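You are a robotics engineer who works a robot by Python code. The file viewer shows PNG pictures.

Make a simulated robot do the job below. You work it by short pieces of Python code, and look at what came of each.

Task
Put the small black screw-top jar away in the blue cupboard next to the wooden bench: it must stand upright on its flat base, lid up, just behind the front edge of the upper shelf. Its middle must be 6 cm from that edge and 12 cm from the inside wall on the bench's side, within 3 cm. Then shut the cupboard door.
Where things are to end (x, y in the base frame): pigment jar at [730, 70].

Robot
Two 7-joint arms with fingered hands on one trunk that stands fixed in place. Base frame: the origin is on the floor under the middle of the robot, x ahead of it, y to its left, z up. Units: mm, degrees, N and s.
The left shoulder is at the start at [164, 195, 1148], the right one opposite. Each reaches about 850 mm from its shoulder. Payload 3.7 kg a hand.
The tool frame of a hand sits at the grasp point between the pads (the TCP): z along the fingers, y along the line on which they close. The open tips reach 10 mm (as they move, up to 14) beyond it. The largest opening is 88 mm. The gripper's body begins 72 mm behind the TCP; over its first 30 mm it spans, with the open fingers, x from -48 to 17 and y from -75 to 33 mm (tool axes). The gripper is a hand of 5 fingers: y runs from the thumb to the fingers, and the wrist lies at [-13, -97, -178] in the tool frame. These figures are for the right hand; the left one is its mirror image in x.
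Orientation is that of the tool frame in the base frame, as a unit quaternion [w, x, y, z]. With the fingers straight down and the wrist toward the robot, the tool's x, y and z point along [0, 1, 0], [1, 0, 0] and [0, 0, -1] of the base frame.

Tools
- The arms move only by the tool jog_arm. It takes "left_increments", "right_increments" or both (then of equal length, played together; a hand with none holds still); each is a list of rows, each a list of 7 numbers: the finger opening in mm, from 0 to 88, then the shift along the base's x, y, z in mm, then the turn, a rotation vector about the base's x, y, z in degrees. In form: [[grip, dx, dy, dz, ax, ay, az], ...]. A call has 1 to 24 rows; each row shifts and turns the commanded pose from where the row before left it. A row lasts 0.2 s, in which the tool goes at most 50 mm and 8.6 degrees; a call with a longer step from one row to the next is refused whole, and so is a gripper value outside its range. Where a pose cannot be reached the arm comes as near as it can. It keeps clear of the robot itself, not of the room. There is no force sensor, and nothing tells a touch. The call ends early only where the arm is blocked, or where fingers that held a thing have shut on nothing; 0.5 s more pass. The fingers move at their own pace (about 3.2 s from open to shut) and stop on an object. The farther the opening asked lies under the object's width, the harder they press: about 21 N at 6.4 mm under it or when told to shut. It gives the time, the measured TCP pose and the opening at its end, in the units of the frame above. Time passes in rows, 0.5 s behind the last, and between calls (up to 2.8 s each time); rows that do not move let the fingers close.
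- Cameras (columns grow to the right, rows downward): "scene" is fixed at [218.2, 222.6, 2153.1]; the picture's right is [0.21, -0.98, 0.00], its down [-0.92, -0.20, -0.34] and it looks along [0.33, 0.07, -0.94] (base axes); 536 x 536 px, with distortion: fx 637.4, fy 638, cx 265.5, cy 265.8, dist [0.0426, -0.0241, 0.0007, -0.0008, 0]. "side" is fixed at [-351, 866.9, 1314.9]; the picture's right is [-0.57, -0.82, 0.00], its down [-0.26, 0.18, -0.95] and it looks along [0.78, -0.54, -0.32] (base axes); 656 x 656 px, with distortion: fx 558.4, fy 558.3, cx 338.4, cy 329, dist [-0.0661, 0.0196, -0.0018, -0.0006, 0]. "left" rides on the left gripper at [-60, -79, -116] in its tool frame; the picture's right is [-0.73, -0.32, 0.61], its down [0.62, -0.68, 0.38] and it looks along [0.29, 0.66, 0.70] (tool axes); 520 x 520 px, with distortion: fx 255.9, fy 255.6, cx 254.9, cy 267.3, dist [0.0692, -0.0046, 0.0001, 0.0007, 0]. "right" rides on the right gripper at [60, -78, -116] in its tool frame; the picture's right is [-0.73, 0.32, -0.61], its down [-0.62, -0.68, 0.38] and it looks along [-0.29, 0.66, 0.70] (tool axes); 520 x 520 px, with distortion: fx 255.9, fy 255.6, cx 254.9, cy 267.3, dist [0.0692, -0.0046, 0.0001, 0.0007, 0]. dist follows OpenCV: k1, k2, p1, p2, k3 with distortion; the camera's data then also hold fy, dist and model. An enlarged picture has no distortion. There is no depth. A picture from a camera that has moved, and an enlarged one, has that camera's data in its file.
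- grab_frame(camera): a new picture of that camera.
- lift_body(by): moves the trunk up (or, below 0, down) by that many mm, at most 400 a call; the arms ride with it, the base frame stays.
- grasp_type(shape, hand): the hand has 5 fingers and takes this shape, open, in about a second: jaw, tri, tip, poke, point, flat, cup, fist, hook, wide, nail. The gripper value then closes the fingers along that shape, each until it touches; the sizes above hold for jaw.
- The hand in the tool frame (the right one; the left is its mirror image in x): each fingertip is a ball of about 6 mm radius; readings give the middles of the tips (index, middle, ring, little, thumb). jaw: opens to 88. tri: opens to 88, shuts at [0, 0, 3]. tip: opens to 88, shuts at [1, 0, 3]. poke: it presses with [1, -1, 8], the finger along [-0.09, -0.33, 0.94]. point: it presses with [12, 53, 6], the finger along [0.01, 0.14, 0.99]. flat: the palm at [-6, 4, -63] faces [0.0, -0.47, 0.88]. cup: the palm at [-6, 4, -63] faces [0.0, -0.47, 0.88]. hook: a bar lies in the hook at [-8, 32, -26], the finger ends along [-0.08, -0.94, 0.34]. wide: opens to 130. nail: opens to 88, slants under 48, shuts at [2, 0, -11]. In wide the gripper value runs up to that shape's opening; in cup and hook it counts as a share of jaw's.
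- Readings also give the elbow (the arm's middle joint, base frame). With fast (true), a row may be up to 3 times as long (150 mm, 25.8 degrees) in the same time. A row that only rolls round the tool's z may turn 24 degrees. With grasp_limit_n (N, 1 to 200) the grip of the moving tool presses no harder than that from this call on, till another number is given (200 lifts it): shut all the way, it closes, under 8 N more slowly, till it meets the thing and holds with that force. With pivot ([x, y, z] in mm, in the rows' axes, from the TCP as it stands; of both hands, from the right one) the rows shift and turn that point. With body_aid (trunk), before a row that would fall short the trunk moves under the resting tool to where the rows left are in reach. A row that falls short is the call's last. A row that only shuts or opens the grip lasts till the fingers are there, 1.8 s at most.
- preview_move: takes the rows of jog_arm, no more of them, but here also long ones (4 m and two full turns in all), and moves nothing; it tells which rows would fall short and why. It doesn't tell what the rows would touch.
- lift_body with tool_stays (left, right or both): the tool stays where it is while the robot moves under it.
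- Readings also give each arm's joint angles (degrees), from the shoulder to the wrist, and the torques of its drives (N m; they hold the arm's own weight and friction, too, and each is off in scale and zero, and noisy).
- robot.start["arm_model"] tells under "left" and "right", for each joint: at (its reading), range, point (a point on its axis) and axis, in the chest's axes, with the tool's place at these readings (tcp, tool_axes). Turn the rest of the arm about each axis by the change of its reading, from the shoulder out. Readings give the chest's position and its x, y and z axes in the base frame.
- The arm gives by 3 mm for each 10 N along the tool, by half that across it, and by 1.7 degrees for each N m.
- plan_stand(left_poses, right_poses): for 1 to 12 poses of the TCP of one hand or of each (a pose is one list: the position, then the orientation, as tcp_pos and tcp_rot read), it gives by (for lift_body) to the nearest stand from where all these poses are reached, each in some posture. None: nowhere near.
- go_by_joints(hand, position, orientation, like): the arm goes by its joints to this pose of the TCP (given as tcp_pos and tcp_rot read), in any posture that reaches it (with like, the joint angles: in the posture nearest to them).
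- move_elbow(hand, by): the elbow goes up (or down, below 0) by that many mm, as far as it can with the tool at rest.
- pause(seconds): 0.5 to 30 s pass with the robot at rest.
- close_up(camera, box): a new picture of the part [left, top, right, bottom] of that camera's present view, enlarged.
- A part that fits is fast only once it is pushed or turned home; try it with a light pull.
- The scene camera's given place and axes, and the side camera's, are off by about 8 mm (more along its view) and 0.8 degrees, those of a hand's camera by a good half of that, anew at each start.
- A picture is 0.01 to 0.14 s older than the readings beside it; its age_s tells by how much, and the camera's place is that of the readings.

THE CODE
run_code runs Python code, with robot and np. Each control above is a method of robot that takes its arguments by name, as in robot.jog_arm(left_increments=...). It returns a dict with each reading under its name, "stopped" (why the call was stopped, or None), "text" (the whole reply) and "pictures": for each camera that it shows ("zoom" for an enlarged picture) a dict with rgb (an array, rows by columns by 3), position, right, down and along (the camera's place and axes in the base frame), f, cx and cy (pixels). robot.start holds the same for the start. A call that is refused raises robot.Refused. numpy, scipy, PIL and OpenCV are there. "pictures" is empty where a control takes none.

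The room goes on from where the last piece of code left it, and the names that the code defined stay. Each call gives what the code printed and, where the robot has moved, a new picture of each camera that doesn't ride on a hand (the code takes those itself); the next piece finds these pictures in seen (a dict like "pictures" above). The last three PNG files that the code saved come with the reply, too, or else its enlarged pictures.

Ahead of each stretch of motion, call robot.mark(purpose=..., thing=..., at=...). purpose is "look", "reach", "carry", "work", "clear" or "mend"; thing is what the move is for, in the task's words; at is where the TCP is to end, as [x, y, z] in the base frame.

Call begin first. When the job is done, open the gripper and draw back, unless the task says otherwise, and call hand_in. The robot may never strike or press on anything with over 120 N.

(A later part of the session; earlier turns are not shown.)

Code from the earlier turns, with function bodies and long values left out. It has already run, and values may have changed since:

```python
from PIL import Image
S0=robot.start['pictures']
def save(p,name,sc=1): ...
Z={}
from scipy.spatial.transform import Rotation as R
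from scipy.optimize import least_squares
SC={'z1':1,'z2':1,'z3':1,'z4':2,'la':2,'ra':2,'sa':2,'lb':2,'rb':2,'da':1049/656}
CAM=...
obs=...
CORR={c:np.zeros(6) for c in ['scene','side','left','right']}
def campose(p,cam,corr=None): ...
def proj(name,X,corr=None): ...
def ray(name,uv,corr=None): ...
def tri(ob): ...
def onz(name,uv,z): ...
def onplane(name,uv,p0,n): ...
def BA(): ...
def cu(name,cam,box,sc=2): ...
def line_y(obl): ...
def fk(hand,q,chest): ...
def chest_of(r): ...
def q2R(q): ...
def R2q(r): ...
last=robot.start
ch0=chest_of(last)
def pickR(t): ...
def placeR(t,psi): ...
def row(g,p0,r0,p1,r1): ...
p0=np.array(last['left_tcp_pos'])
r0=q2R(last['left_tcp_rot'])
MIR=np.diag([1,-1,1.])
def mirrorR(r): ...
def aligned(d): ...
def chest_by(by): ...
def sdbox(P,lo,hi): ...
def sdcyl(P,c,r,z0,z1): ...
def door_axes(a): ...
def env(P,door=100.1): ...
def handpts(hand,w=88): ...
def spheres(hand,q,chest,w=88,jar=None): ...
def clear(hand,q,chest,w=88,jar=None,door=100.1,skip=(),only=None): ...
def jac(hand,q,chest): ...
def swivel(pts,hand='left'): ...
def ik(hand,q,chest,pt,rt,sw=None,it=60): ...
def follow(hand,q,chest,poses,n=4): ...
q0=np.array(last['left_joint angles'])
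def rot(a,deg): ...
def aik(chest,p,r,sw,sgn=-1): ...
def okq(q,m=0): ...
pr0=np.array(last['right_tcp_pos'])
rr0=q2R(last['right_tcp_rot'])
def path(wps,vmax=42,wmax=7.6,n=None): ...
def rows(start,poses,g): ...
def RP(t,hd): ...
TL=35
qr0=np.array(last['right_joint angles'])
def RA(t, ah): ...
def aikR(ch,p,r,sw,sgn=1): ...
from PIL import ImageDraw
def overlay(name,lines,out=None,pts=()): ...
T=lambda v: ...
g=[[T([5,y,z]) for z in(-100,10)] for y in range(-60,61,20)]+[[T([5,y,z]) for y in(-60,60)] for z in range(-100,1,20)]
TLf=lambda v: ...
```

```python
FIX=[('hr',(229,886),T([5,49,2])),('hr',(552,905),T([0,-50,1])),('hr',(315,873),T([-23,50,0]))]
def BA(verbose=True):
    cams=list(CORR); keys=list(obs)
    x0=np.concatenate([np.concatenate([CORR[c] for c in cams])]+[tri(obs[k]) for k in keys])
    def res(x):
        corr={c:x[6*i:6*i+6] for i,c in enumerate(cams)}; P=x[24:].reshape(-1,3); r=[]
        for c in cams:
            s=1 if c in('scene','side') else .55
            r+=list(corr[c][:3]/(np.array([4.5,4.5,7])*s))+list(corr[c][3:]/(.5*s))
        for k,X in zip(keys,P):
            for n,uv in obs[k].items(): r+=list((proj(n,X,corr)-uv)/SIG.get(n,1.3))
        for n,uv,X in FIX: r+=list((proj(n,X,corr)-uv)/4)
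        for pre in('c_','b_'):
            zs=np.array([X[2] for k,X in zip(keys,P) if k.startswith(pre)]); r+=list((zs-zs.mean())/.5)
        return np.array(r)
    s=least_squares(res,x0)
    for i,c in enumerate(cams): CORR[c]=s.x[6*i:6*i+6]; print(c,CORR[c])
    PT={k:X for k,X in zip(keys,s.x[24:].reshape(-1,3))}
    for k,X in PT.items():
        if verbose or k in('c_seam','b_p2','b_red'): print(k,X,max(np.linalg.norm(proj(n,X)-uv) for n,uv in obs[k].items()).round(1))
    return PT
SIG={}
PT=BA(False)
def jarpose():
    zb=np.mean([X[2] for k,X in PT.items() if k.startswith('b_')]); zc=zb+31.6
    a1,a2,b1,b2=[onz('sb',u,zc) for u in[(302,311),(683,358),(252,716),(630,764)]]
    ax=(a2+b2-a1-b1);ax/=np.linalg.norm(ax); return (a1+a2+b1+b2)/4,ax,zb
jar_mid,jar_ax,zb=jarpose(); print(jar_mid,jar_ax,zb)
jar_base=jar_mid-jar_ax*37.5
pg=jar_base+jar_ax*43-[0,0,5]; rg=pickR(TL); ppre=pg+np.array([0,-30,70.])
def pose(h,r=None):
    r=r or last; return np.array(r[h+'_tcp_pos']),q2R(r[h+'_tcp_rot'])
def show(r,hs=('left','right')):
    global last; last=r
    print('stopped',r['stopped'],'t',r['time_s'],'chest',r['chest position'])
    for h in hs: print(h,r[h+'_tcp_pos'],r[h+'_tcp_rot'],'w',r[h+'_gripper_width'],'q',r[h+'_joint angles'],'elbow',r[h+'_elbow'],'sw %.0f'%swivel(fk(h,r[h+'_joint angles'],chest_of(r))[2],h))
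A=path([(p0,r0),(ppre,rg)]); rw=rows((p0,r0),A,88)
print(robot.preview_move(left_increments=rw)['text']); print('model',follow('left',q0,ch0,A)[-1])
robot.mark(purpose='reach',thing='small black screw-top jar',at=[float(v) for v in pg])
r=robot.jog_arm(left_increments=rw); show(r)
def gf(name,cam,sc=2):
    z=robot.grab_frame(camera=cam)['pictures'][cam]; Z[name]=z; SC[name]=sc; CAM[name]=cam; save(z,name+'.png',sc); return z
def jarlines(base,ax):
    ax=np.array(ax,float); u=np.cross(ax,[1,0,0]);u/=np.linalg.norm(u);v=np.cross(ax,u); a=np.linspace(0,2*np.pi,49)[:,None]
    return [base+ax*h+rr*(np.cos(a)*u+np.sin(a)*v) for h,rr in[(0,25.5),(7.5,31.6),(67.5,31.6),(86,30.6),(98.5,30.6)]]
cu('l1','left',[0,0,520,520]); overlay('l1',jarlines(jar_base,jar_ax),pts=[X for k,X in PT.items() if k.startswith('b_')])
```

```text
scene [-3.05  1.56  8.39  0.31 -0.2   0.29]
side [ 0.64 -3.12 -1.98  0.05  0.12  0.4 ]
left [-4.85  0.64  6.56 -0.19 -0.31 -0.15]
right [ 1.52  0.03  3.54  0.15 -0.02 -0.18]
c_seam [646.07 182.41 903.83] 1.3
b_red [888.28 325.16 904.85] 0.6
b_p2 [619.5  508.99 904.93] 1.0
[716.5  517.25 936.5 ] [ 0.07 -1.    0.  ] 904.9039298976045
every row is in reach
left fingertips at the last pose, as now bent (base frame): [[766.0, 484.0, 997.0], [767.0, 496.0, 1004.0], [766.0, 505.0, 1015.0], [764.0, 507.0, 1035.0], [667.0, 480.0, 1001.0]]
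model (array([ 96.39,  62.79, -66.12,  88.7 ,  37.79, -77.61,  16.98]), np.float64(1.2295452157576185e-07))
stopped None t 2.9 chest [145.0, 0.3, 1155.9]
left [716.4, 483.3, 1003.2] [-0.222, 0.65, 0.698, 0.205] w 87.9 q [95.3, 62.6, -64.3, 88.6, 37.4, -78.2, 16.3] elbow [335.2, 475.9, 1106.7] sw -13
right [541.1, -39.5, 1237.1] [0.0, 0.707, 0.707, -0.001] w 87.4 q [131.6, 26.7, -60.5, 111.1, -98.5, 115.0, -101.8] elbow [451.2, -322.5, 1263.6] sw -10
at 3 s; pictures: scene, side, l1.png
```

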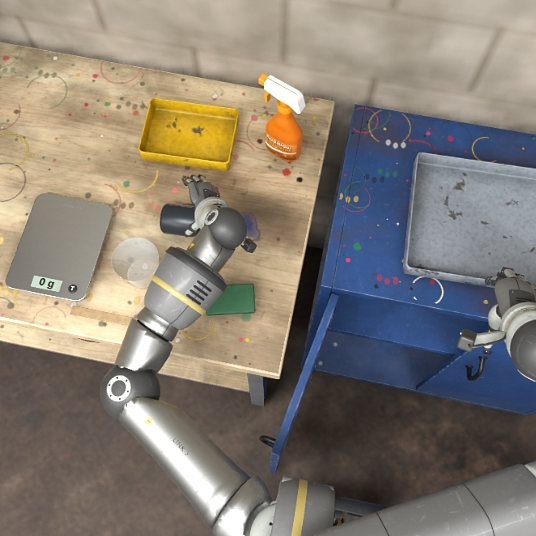

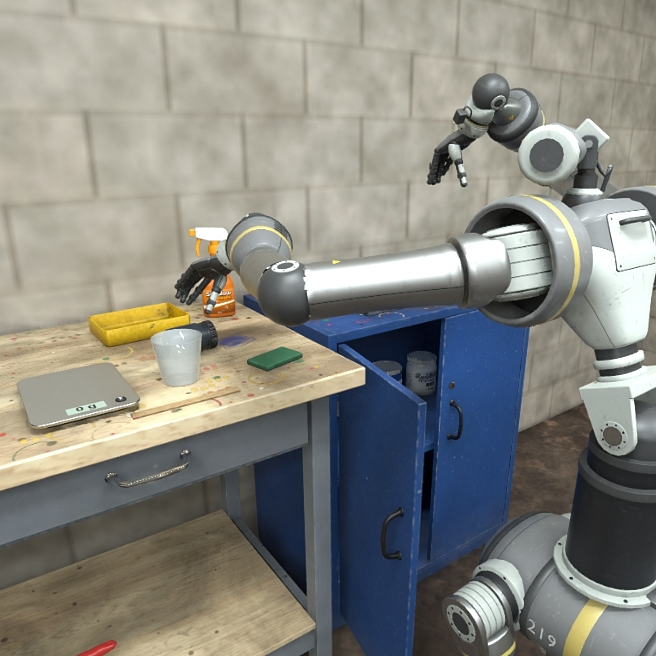

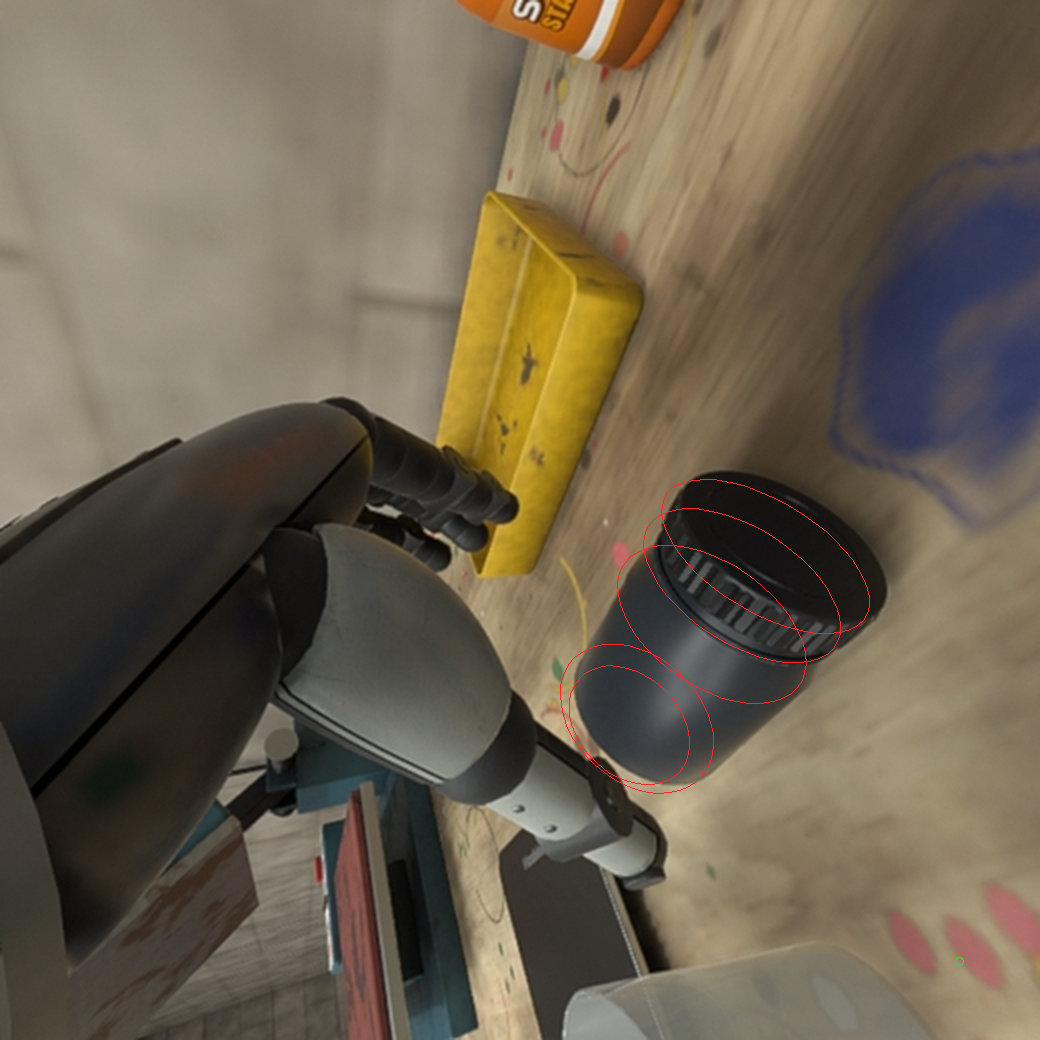

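```python
obs['b_p2']['l1']=(974,952)
obs['b_pk2']={'l1':(622,554),'sb':(400,140),'z1':(160,73)}
obs['b_ws']={'l1':(605,521),'sb':(445,30)}
obs['b_blk2']={'l1':(613,110),'sa':(52,325),'lb':(90,379),'da':(41,407)}
obs['b_pk3']={'l1':(556,136),'sa':(23,203),'lb':(38,357)}
obs['b_gr2']={'l1':(712,40),'sa':(105,464),'lb':(163,393),'rb':(89,183)}
obs['b_p1']={'l1':(911,942),'z1':(130,340)}
SIG['l1']=1.6; SIG['sb']=2.5
pl,rl=pose('left'); tips=[[-5,49,2],[9,50,3],[23,50,0],[0,-50,1]]
print([proj('l1',pl+rl.apply(v)) for v in tips])
PT=BA()
jar_mid,jar_ax,zb=jarpose(); print(jar_mid,jar_ax,zb); jar_base=jar_mid-jar_ax*37.5
cu('l2','left',[190,210,460,480]); overlay('l2',jarlines(jar_base,jar_ax),pts=[pl+rl.apply(v) for v in tips])
cu('d2','side',[150,245,270,365],1.6); overlay('d2',jarlines(jar_base,jar_ax),pts=[pl+rl.apply(v) for v in tips])
cu('s2','scene',[150,160,260,270]); overlay('s2',jarlines(jar_base,jar_ax),pts=[pl+rl.apply(v) for v in tips])
```

```text
[array([493.26, 509.09]), array([464.18, 534.92]), array([429.15, 557.19]), array([615.48, 837.4 ])]
scene [-6.87 -1.34  8.87  0.15 -0.03  0.32]
side [-3.2   0.16 -4.29  0.11  0.3   0.25]
left [-7.23  2.86  8.42 -0.08  0.08 -0.2 ]
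right [ 0.92 -0.52  3.64 -0.04  0.05 -0.28]
c_pink [712.   159.69 902.24] 0.9
c_green [745.67 145.79 902.18] 0.6
c_r1 [686.77  90.44 902.16] 0.9
c_r3 [686.93  56.57 902.2 ] 0.6
c_red [699.82 -16.23 902.16] 0.5
c_yel [ 678.71 -127.49  902.11] 0.9
c_w [814.56  69.35 902.18] 0.8
c_y3 [854.54 165.12 902.16] 0.7
c_w1 [1006.94  116.64  901.98] 0.5
c_y [1039.34  128.79  902.03] 0.7
c_seam [646.03 182.1  901.58] 1.3
c_out [645.7  204.74 901.59] 1.4
c_back [1090.2   203.94  901.29] 2.1
b_red [888.77 324.65 901.82] 0.8
b_blk [876.05 292.86 901.96] 0.8
b_gr [728.8  311.21 901.85] 0.4
b_pk [501.86 341.53 902.06] 0.6
b_w [554.58 465.54 901.87] 0.8
b_p2 [619.96 509.34 901.6 ] 0.8
b_g [614.46 302.33 902.03] 0.7
b_yl [1036.34  288.53  901.93] 0.6
b_pk2 [795.56 552.55 901.65] 1.9
b_ws [816.44 550.35 901.8 ] 0.9
b_blk2 [952.83 397.8  901.69] 0.8
b_pk3 [1008.37  421.94  901.82] 1.1
b_gr2 [893.49 363.25 902.03] 0.5
b_p1 [624.55 526.05 901.77] 0.7
[716.99 517.24 933.45] [ 0.07 -1.   -0.  ] 901.8500876536408
at 3 s; pictures: l2.png, d2.png, s2.png
```

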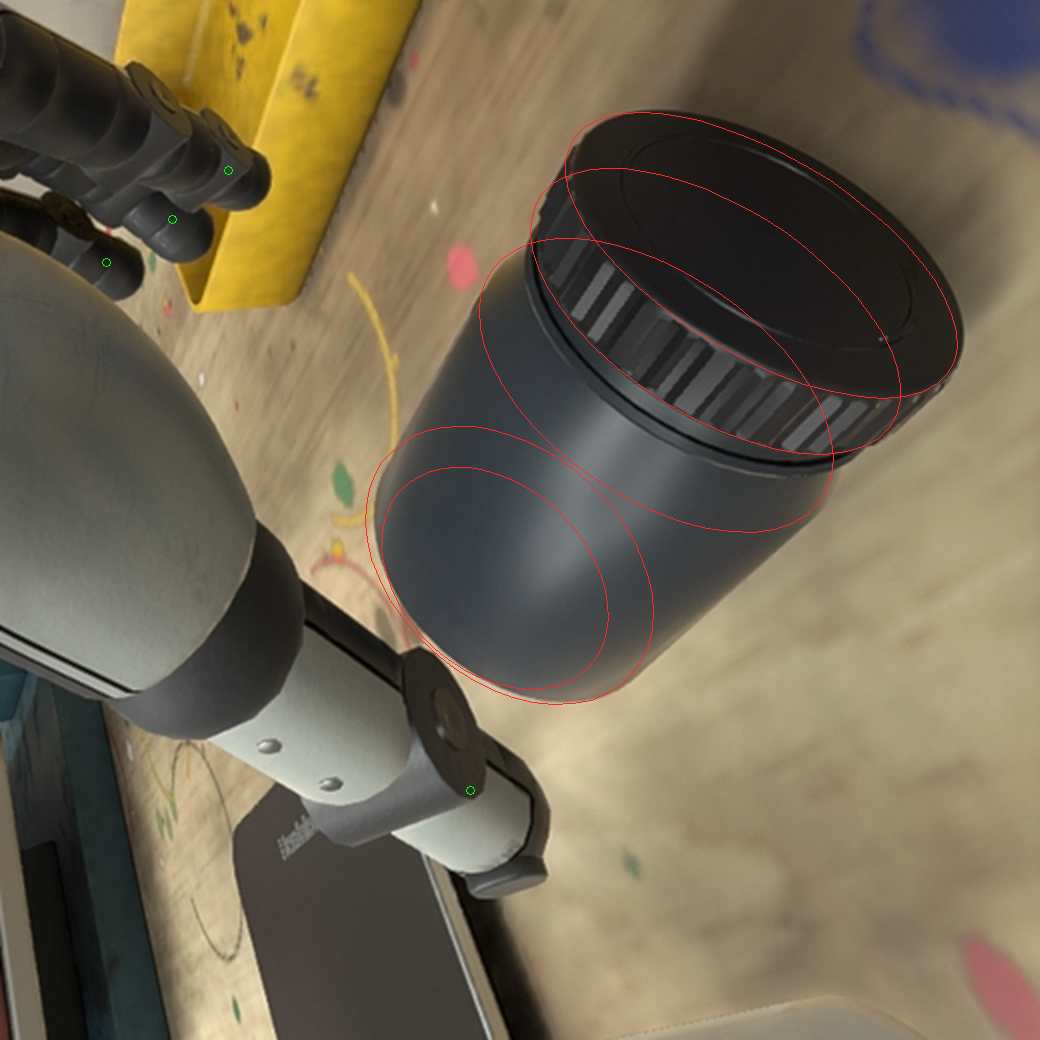

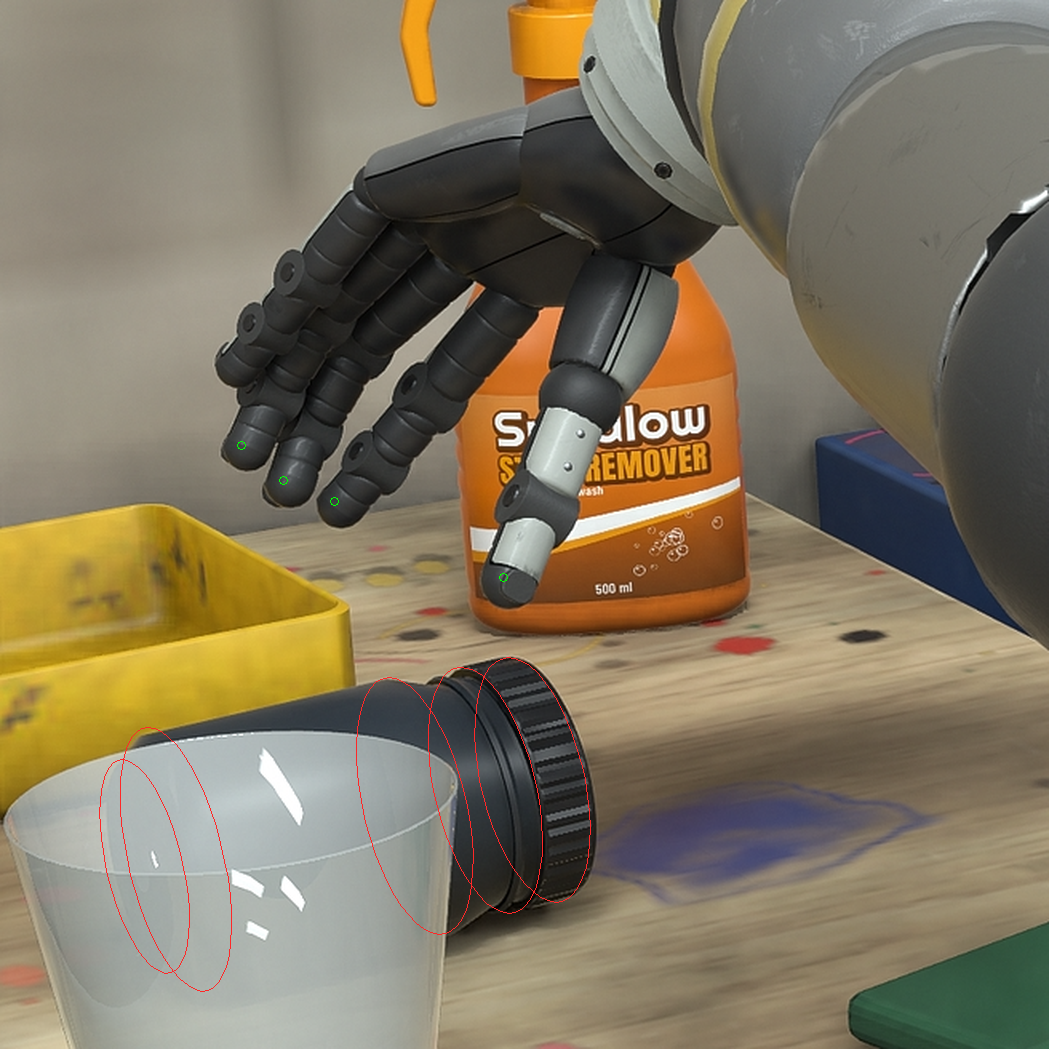

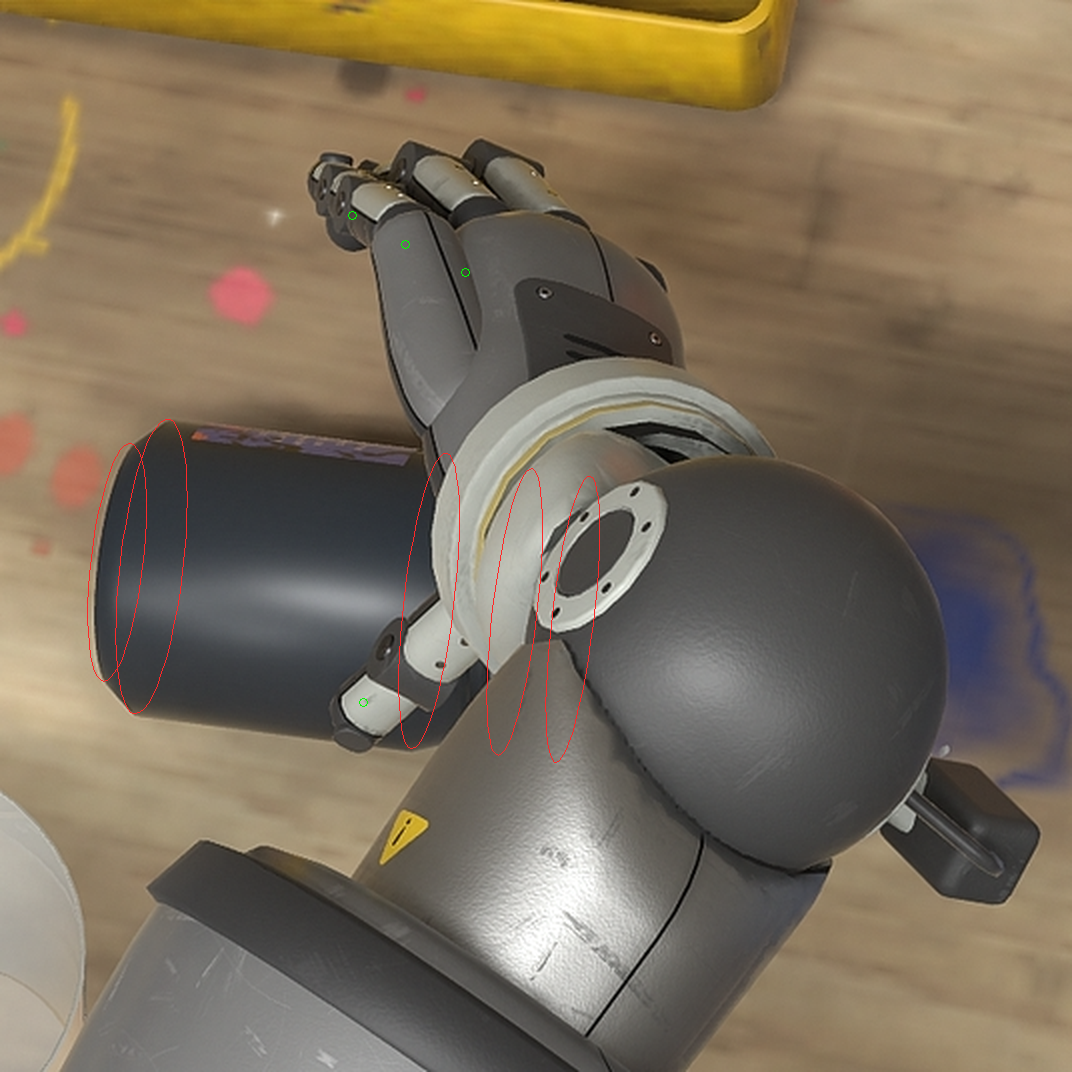

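```python
tw=[pl+rl.apply(v) for v in tips]
FIX+=[('l2',(240,182),tw[0]),('l2',(185,233),tw[1]),('l2',(117,273),tw[2]),('l2',(508,833),tw[3]),('d2',(340,505),tw[0]),('d2',(289,485),tw[1]),('d2',(244,448),tw[2]),('d2',(508,580),tw[3]),('s2',(359,720),tw[3]),('s2',(352,225),tw[2])]
PT=BA(False)
print([(n,(proj(n,X)-uv).round()) for n,uv,X in FIX])
jar_mid,jar_ax,zb=jarpose(); print(jar_mid,jar_ax,zb); jar_base=jar_mid-jar_ax*36
zc_top=np.mean([X[2] for k,X in PT.items() if k.startswith('c_') and k not in('c_seam','c_out','c_back')]); print(zc_top)
SH=[('z4',(340,338)),('z4',(878,447)),('la',(574,989)),('la',(1038,679)),('rc',(330,538)),('rc',(1038,977)),('db',(590,806)),('db',(655,779))]
line_y(SH)
```

```text
scene [-6.08 -3.58  9.27  0.18 -0.05  0.44]
side [-6.34 -1.19 -3.73  0.08  0.37  0.38]
left [-9.73  0.15 10.25 -0.12  0.18 -0.04]
right [ 1.63 -1.89  5.28 -0.06  0.03 -0.15]
c_seam [648.72 182.41 901.71] 1.4
b_red [891.64 324.58 902.25] 1.0
b_p2 [623.25 509.99 902.23] 0.8
[('hr', array([ 6., -1.])), ('hr', array([ 4., -4.])), ('hr', array([ 1., -2.])), ('l2', array([1., 3.])), ('l2', array([-0.,  2.])), ('l2', array([0., 5.])), ('l2', array([-11.,  -9.])), ('d2', array([-0.,  3.])), ('d2', array([0., 2.])), ('d2', array([3., 3.])), ('d2', array([3., 3.])), ('s2', array([ 2., -2.])), ('s2', array([-3.,  5.]))]
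[720.25 517.53 933.91] [ 0.07 -1.    0.  ] 902.3129496353088
902.2383872573486
[676.24 484.52] res [ 0.61 -1.23  0.18 -0.6   1.37 -0.43 -0.06  0.18] [np.float64(155.3), np.float64(-180.5), np.float64(117.9), np.float64(-131.3), np.float64(170.5), np.float64(-124.1), np.float64(-145.4), np.float64(-182.8)]
at 3 s; pictures: none, as the robot has not moved
```

```python
pg=jar_base+jar_ax*42-[0,0,5]; rg=pickR(TL); print(pg)
cmd={'left':(ppre,rg),'right':(pr0,rr0)}
def go(L=None,Rr=None,gl=None,gr=None,**kw):
    a={}
    n=max(len(L or []),len(Rr or []))
    if L: L=L+[L[-1]]*(n-len(L)); a['left_increments']=rows(cmd['left'],L,gl)
    if Rr: Rr=Rr+[Rr[-1]]*(n-len(Rr)); a['right_increments']=rows(cmd['right'],Rr,gr)
    r=robot.jog_arm(**a,**kw)
    if L: cmd['left']=L[-1]
    if Rr: cmd['right']=Rr[-1]
    hs=[h for h,x in(('left',L),('right',Rr)) if x]; show(r,hs)
    for h in hs:
        p,rr=pose(h); print('  err',p-cmd[h][0],np.degrees((rr*cmd[h][1].inv()).as_rotvec()))
    return r
robot.mark(purpose='reach',thing='small black screw-top jar',at=[float(v) for v in pg])
r=go(L=path([cmd['left'],(pg+[1,-15,35],rg),(pg,rg)],vmax=28),gl=88)
if r['stopped'] is None:
    r=go(L=[cmd['left']]*2,gl=54); print(r['left_fingertips'])
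def jarlines(base,ax):
    ax=np.array(ax,float); u=np.cross(ax,[1,0,0]);u/=np.linalg.norm(u);v=np.cross(ax,u); a=np.linspace(0,2*np.pi,49)[:,None]
    return [base+ax*h+rr*(np.cos(a)*u+np.sin(a)*v) for h,rr in[(0,25.3),(6.2,31.5),(66,31.5),(84.5,30.6),(97.5,30.6)]]
pl,rl=pose('left')
cu('l3','left',[150,160,450,460]); overlay('l3',jarlines(jar_base,jar_ax),pts=[pl+rl.apply(v) for v in last['left_fingertips']])
cu('d3','side',[150,280,250,380],1.6); overlay('d3',jarlines(jar_base,jar_ax))
cu('s3','scene',[140,170,240,270]); overlay('s3',jarlines(jar_base,jar_ax))
```

```text
[720.65 511.55 928.91]
stopped None t 4.4 chest [145.6, 0.1, 1154.7]
left [721.3, 512.4, 929.4] [-0.222, 0.65, 0.698, 0.205] w 87.9 q [89.8, 63.3, -68.2, 83.0, 35.0, -67.0, 19.5] elbow [328.7, 479.7, 1087.2] sw -7
  err [0.65 0.85 0.49] [0.15 0.15 0.38]
stopped None t 6.3 chest [145.6, 0.1, 1154.7]
left [721.3, 512.5, 929.7] [-0.222, 0.65, 0.698, 0.205] w 55.0 q [89.8, 63.3, -68.2, 83.0, 35.0, -67.0, 19.5] elbow [328.7, 479.7, 1087.2] sw -7
  err [0.65 0.95 0.79] [0.15 0.15 0.38]
[[-4.8, 35.2, 4.2], [10.2, 34.6, 2.6], [23.6, 33.1, 0.6], [36.2, 32.9, -9.8], [-1.2, -32.5, 3.5]]
at 6 s; pictures: scene, side, l3.png, d3.png, s3.png
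```

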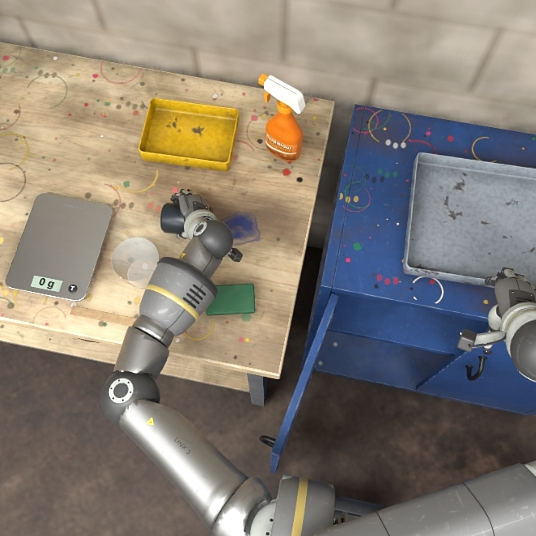

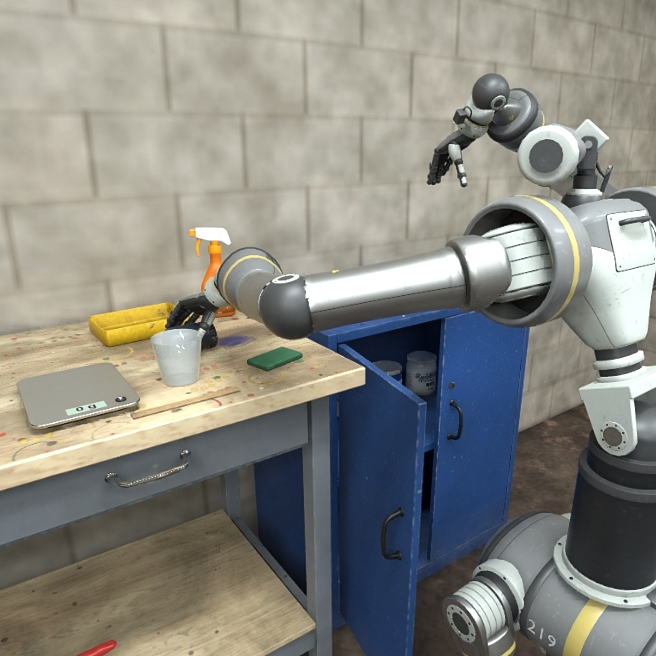

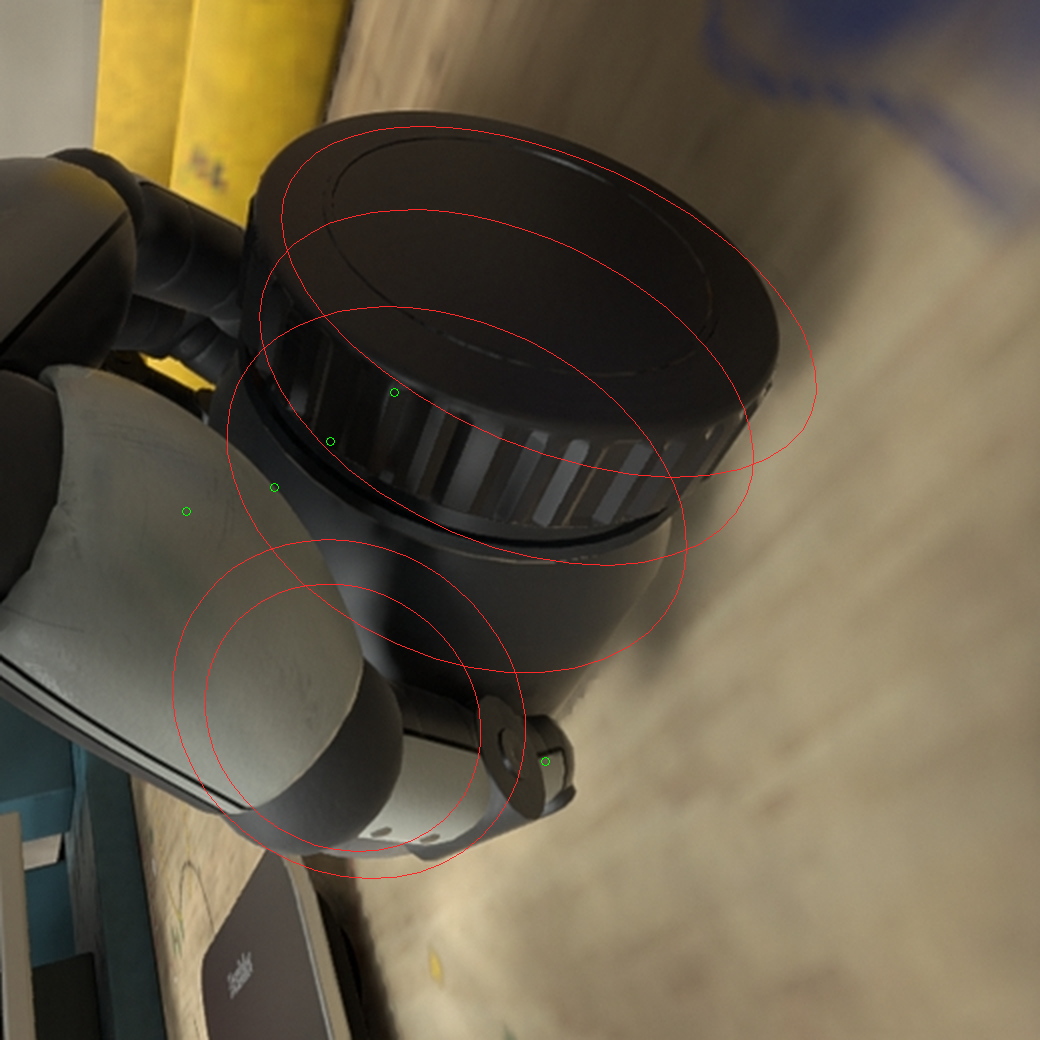

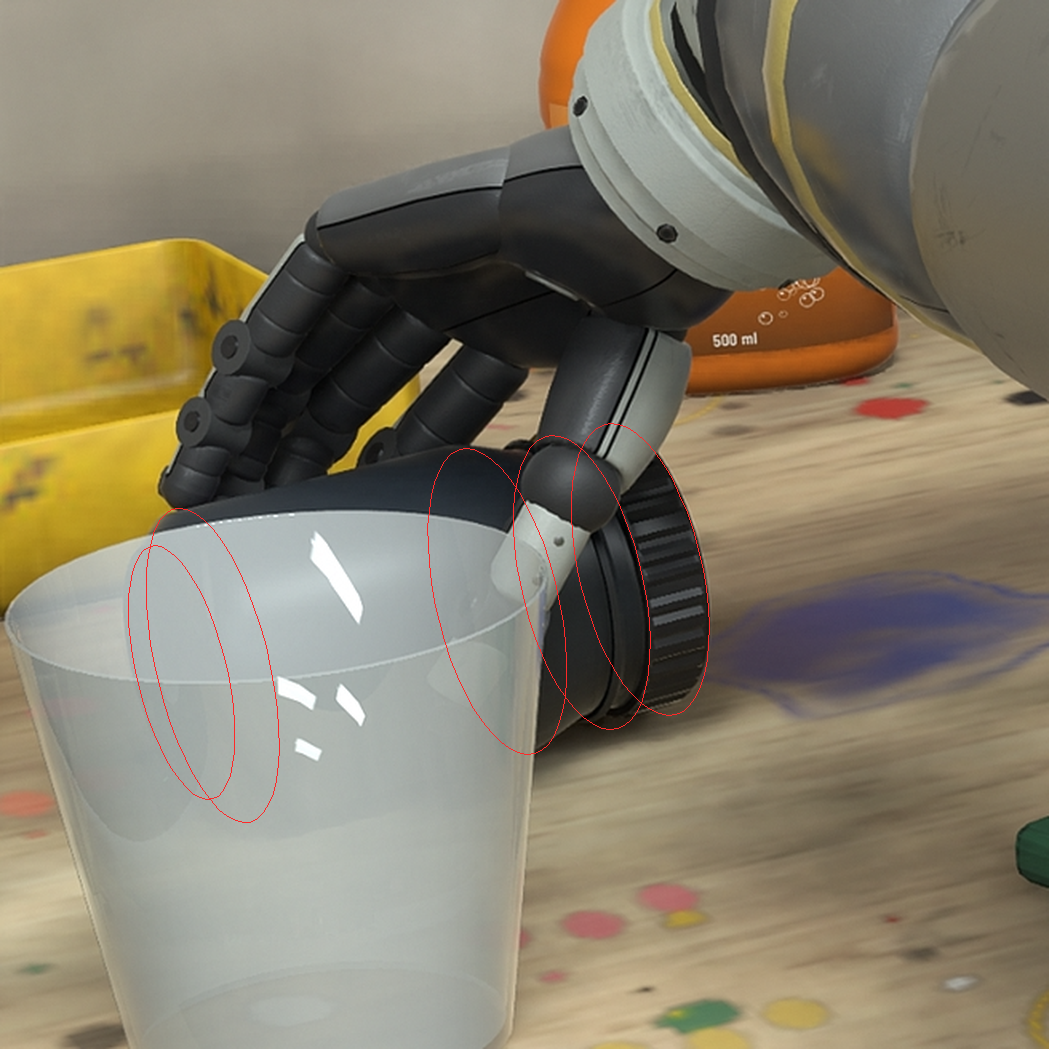

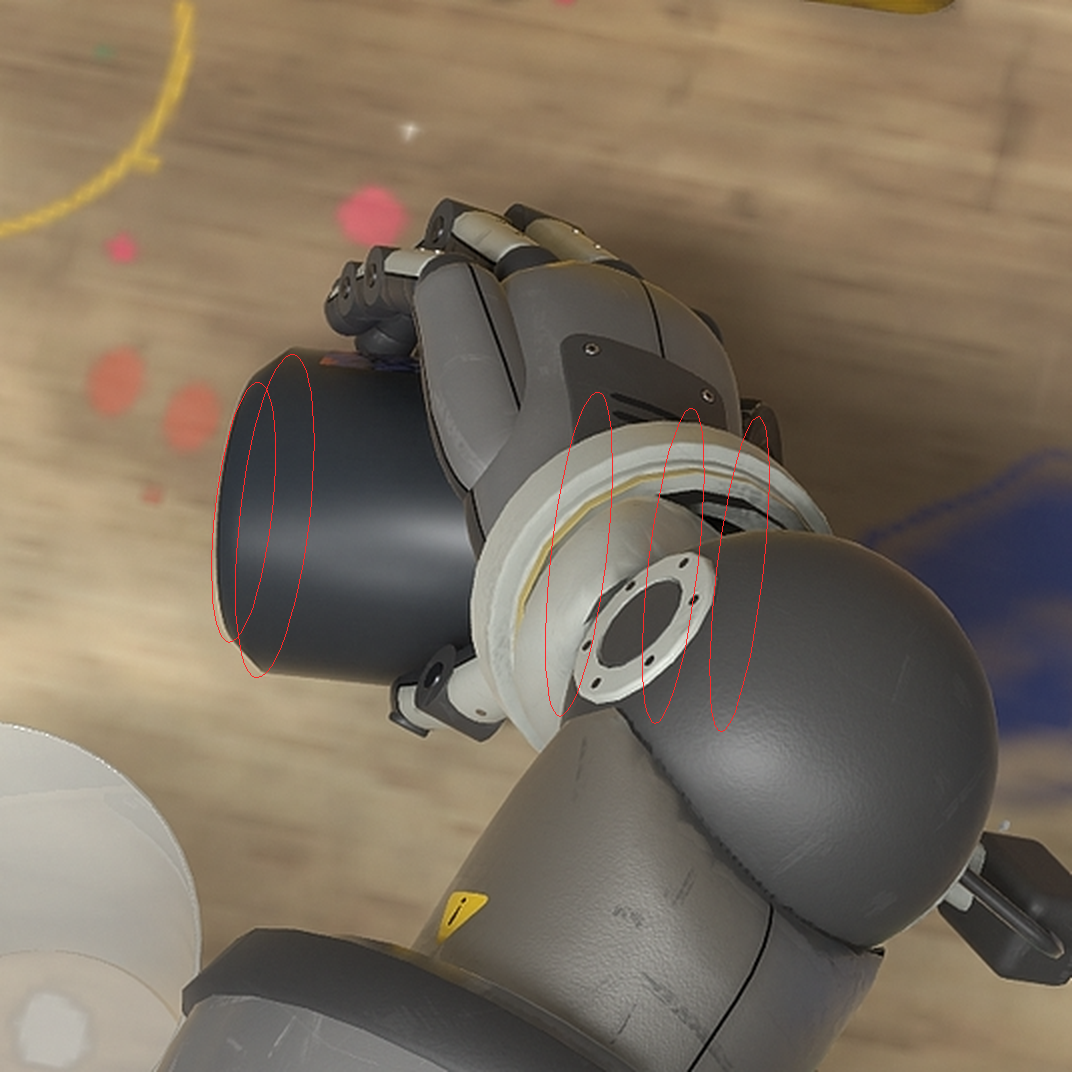

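```python
ENVOFF=np.array([5.,2.7,-2.3])
_env=env
def env(P,door=100.1): return _env(P-ENVOFF,door)
ch=chest_of(last); qL=np.array(last['left_joint angles']); qR=np.array(last['right_joint angles'])
SET=np.array([708,122,zc_top])
for hd in(-50,-60,-70):
    rd=placeR(TL,hd); Pd=SET+[0,0,42]
    B=path([cmd['left'],(pg+[0,-25,55],R.from_rotvec((rd*rg.inv()).as_rotvec()*.06)*rg),(Pd+[0,90,62],R.from_rotvec((rd*rg.inv()).as_rotvec()*.85)*rg),(Pd+[0,0,14],rd)])
    fb=follow('left',qL,ch,B); print(hd,len(B),fb[-1][0],min(clear('left',q,ch,only=('up','fo')) for q,e in fb),min(abs(q[5]) for q,e in fb))
    print(robot.preview_move(left_increments=rows(cmd['left'],B,47))['text'].split('\n')[0])
GOAL=np.array([734,64,484.5])
for t,ah0,ah1 in[(75,30,30),(75,30,25),(80,30,25),(70,35,30)]:
    rr=RA(t,ah0); r1=RA(t,ah1); Pq=SET+[0,0,96]
    C=path([cmd['right'],(Pq+[-15,-15,70],rr),(Pq,rr)]); fc=follow('right',qR,ch,C)
    ch2=chest_by(-25); q2=follow('right',fc[-1][0],ch2,[(Pq,rr)])[-1][0]
    D=path([(Pq,rr),(Pq+[-25,-12,25],rr),(np.array([600,62,1010.]),rr),(np.array([582,55,900.]),r1),(np.array([595,55,700.]),r1),(GOAL+[-60,-3,128],r1),(GOAL+[0,0,108],r1)])+[(GOAL+[0,0,96],r1)]
    jar=[np.append(rr.inv().apply([0,0,-h]),33) for h in(25,45,66)]
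    fd=follow('right',q2,ch2,D); print(t,ah0,ah1,len(C),len(D),fc[-1][0])
    for (q,e),(p_,_) in list(zip(fd,D))[::-2][::-1]: print('   ',p_.round(),q.round(),'%.4f'%e,round(swivel(fk('right',q,ch2)[2],'right')),clear('right',q,ch2,60),clear('right',q,ch2,60,jar,only=('jar',)))
```

```text
-50 16 [ 67.22  45.37 -51.26 117.4   14.6  -64.81 122.12] (55.6, 'bench', 'fo0.60') 64.80877992413828
every row is in reach
-60 16 [ 66.64  48.31 -49.17 114.82  24.97 -53.5  111.18] (58.6, 'bench', 'fo0.60') 53.49859034163617
every row is in reach
-70 16 [ 67.68  50.43 -48.8  110.66  39.46 -43.85  96.11] (61.0, 'pad', 'fo0.72') 43.851934848438866
every row is in reach
75 30 30 10 18 [ 104.46   10.46  -74.76   82.88 -125.78   72.04 -114.41]
    [ 673.  105. 1023.] [ 112.   15.  -71.   97. -124.   82. -108.] 0.0000 -17 (75.3, 'gtray', 'h12') (21.3, 'ctop', 'jar')
    [ 603.   64. 1012.] [ 109.   24.  -70.  117. -124.   88.  -99.] 0.0001 -16 (73.4, 'gtray', 'h8') (29.3, 'ctop', 'jar')
    [584.  56. 935.] [ 101.   27.  -76.  123. -134.   83.  -96.] 0.0000 -16 (28.9, 'ctop', 'h8') (31.4, 'ctop', 'jar')
    [583.  55. 852.] [  93.   28.  -83.  120. -145.   76.  -95.] 0.0000 -16 (10.6, 'ctop', 'h13') (50.1, 'ctop', 'jar')
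    [587.  55. 770.] [  86.   28.  -87.  112. -155.   67.  -95.] 0.0000 -16 (39.4, 'ctop', 'h20') (81.9, 'door', 'jar')
    [598.  55. 689.] [  79.   25.  -91.  100. -162.   57.  -94.] 0.0000 -17 (87.4, 'ctop', 'h23') (79.9, 'door', 'jar')
    [651.  59. 627.] [  78.   18.  -92.   79. -160.   43.  -98.] 0.0000 -14 (63.8, 'ctop', 'fo0.72') (49.4, 'shelf', 'jar')
    [718.  63. 596.] [  81.    7.  -95.   52. -147.   28. -110.] 0.0000 -9 (32.0, 'ctop', 'fo0.72') (14.1, 'shelf', 'jar')
    [734.  64. 580.] [  81.    1.  -97.   39. -137.   22. -118.] 0.0000 -6 (33.7, 'ctop', 'fo0.72') (-1.2, 'shelf', 'jar')
75 30 25 10 18 [ 104.46   10.46  -74.76   82.88 -125.78   72.04 -114.41]
    [ 673.  105. 1023.] [ 112.   15.  -71.   97. -124.   82. -108.] 0.0000 -17 (75.3, 'gtray', 'h12') (21.3, 'ctop', 'jar')
    [ 603.   64. 1012.] [ 109.   24.  -70.  117. -124.   88.  -99.] 0.0001 -16 (73.4, 'gtray', 'h8') (29.3, 'ctop', 'jar')
    [584.  56. 935.] [ 101.   26.  -77.  123. -136.   87.  -91.] 0.0000 -16 (29.7, 'ctop', 'h8') (31.4, 'ctop', 'jar')
    [583.  55. 852.] [  93.   27.  -83.  120. -147.   80.  -89.] 0.0000 -16 (13.9, 'ctop', 'h13') (50.1, 'ctop', 'jar')
    [587.  55. 770.] [  86.   27.  -89.  113. -157.   71.  -88.] 0.0000 -16 (42.3, 'ctop', 'h21') (81.9, 'door', 'jar')
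    [598.  55. 689.] [  82.   24.  -94.  101. -164.   60.  -86.] 0.0000 -14 (80.9, 'door', 'h24') (79.9, 'door', 'jar')
    [651.  59. 627.] [  83.   17.  -99.   79. -162.   45.  -85.] 0.0000 -8 (62.6, 'ctop', 'fo0.72') (49.4, 'shelf', 'jar')
    [718.  63. 596.] [  84.    6. -101.   53. -151.   30.  -95.] 0.0000 -3 (31.9, 'ctop', 'fo0.72') (14.1, 'shelf', 'jar')
    [734.  64. 580.] [  83.    1. -103.   41. -144.   24. -101.] 0.0000 0 (34.2, 'ctop', 'fo0.72') (-1.2, 'shelf', 'jar')
80 30 25 10 18 [ 105.59    9.31  -75.37   80.89 -123.89   72.48 -122.71]
    [ 673.  105. 1023.] [ 113.   14.  -71.   96. -122.   82. -116.] 0.0000 -16 (79.5, 'gtray', 'h8') (21.3, 'ctop', 'jar')
    [ 603.   64. 1012.] [ 110.   23.  -71.  116. -122.   88. -107.] 0.0000 -15 (74.3, 'gtray', 'h8') (29.3, 'ctop', 'jar')
    [584.  56. 935.] [ 103.   25.  -77.  122. -134.   87.  -99.] 0.0000 -15 (30.0, 'ctop', 'h8') (31.4, 'ctop', 'jar')
    [583.  55. 852.] [  95.   26.  -84.  119. -145.   80.  -97.] 0.0000 -15 (10.5, 'ctop', 'h13') (50.1, 'ctop', 'jar')
    [587.  55. 770.] [  88.   26.  -89.  112. -155.   72.  -96.] 0.0000 -15 (38.5, 'ctop', 'h20') (81.9, 'door', 'jar')
    [598.  55. 689.] [  81.   23.  -93.  100. -162.   61.  -96.] 0.0000 -15 (79.5, 'door', 'h24') (79.9, 'door', 'jar')
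    [651.  59. 627.] [  80.   16.  -94.   78. -161.   47. -100.] 0.0000 -13 (61.6, 'ctop', 'fo0.72') (49.4, 'shelf', 'jar')
    [718.  63. 596.] [  82.    6.  -95.   52. -149.   32. -111.] 0.0000 -9 (29.9, 'ctop', 'fo0.72') (14.1, 'shelf', 'jar')
    [734.  64. 580.] [  81.    0.  -96.   39. -142.   26. -118.] 0.0000 -7 (31.7, 'ctop', 'fo0.72') (-1.2, 'shelf', 'jar')
70 35 30 10 18 [ 102.27   12.12  -72.69   84.24 -125.57   69.27 -113.13]
    [ 673.  105. 1023.] [ 109.   17.  -69.   99. -124.   79. -106.] 0.0000 -19 (71.9, 'gtray', 'h12') (21.3, 'ctop', 'jar')
    [ 603.   64. 1012.] [ 106.   26.  -68.  118. -124.   84.  -98.] 0.0001 -18 (72.5, 'gtray', 'h8') (29.3, 'ctop', 'jar')
    [584.  56. 935.] [  98.   28.  -74.  124. -137.   83.  -90.] 0.0000 -18 (28.5, 'ctop', 'h8') (31.4, 'ctop', 'jar')
    [583.  55. 852.] [  90.   29.  -81.  121. -149.   76.  -89.] 0.0000 -18 (14.6, 'ctop', 'h13') (50.1, 'ctop', 'jar')
    [587.  55. 770.] [  83.   29.  -86.  113. -158.   67.  -88.] 0.0000 -18 (42.7, 'ctop', 'h21') (81.9, 'door', 'jar')
    [598.  55. 689.] [  94.   24. -110.  101. -164.   52.  -68.] 0.0032 2 (84.8, 'ctop', 'fo0.72') (79.0, 'door', 'jar')
    [651.  59. 627.] [  83.   18. -100.   79. -164.   40.  -81.] 0.0000 -6 (63.7, 'ctop', 'fo0.72') (49.4, 'shelf', 'jar')
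    [718.  63. 596.] [  85.    7. -104.   53. -151.   25.  -89.] 0.0000 1 (33.5, 'ctop', 'fo0.72') (14.1, 'shelf', 'jar')
    [734.  64. 580.] [  84.    2. -108.   41. -142.   18.  -95.] 0.0000 5 (34.7, 'ctop', 'fo0.60') (-1.2, 'shelf', 'jar')
at 6 s; pictures: scene, side
```

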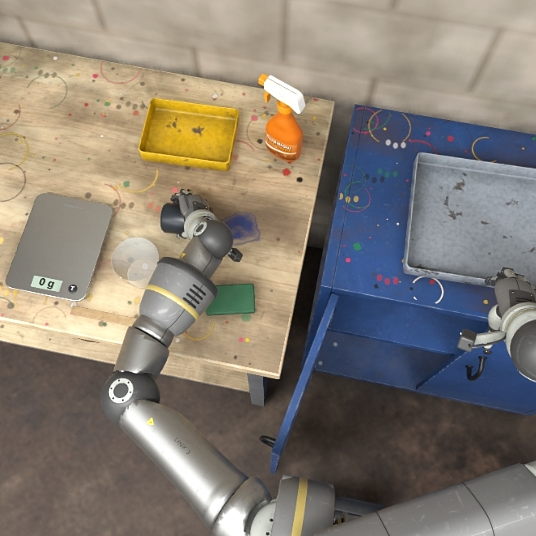

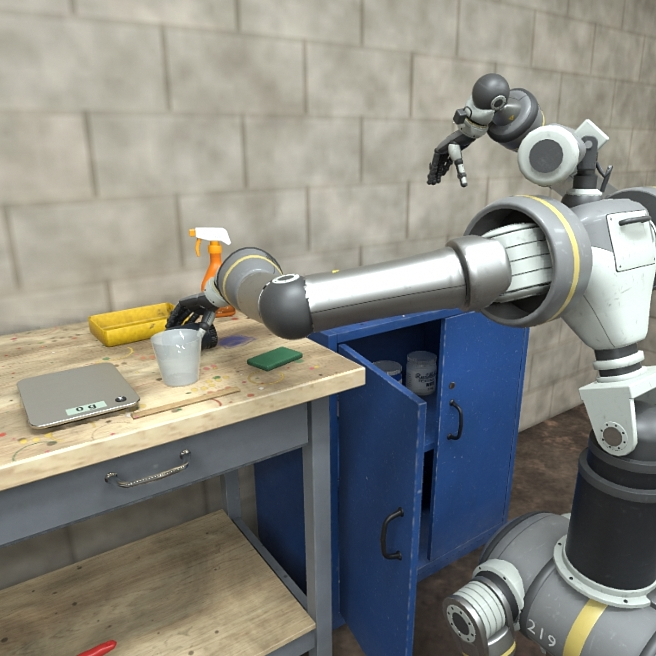

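```python
rd=placeR(TL,-64); Pd=SET+[0,0,42]
dv=(rd*rg.inv()).as_rotvec()
B=path([cmd['left'],(pg+[0,-25,55],R.from_rotvec(dv*.06)*rg),(Pd+[0,90,62],R.from_rotvec(dv*.85)*rg),(Pd+[0,0,16],rd)])
robot.mark(purpose='carry',thing='small black screw-top jar',at=[float(v) for v in Pd])
r=go(L=[cmd['left']]+B,gl=47); print(r['left_fingertips'])
jb_t=rl.inv().apply(jar_base-pl); ja_t=rl.inv().apply(jar_ax); print(jb_t,ja_t)
pl,rl=pose('left'); jb=pl+rl.apply(jb_t); ja=rl.apply(ja_t)
def boxat(cam,X,half):
    if cam in('scene','side'): n=cam+'0'
    else: n='tmp'; Z[n]=robot.grab_frame(camera=cam)['pictures'][cam]; SC[n]=1; CAM[n]=cam
    u=(proj(n,X)+.5)/SC[n]; W=Z[n]['rgb'].shape[0]; u=np.clip(u,half,W-half)
    return [int(u[0]-half),int(u[1]-half),int(u[0]+half),int(u[1]+half)]
cu('l4','left',[150,160,450,460]); overlay('l4',jarlines(jb,ja))
cu('r4','right',boxat('right',pl,55)); overlay('r4',jarlines(jb,ja))
cu('s4','scene',boxat('scene',pl,45)); overlay('s4',jarlines(jb,ja))
```

```text
stopped None t 10.2 chest [146.2, 0.0, 1157.2]
left [708.4, 122.7, 960.1] [0.389, 0.47, 0.753, -0.246] w 52.8 q [66.7, 49.1, -48.4, 113.0, 31.2, -49.5, 104.9] elbow [341.0, 428.6, 995.3] sw -25
  err [ 0.4   0.7  -0.14] [ 0.05  0.33 -0.09]
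[[-4.8, 35.2, 4.2], [9.5, 35.5, 3.4], [23.6, 33.1, 0.6], [36.0, 30.5, -10.1], [-0.6, -32.7, 2.9]]
[36.02 -0.45 20.22] [-0.82 -0.01 -0.58]
at 10 s; pictures: scene, side, l4.png, r4.png, s4.png
```

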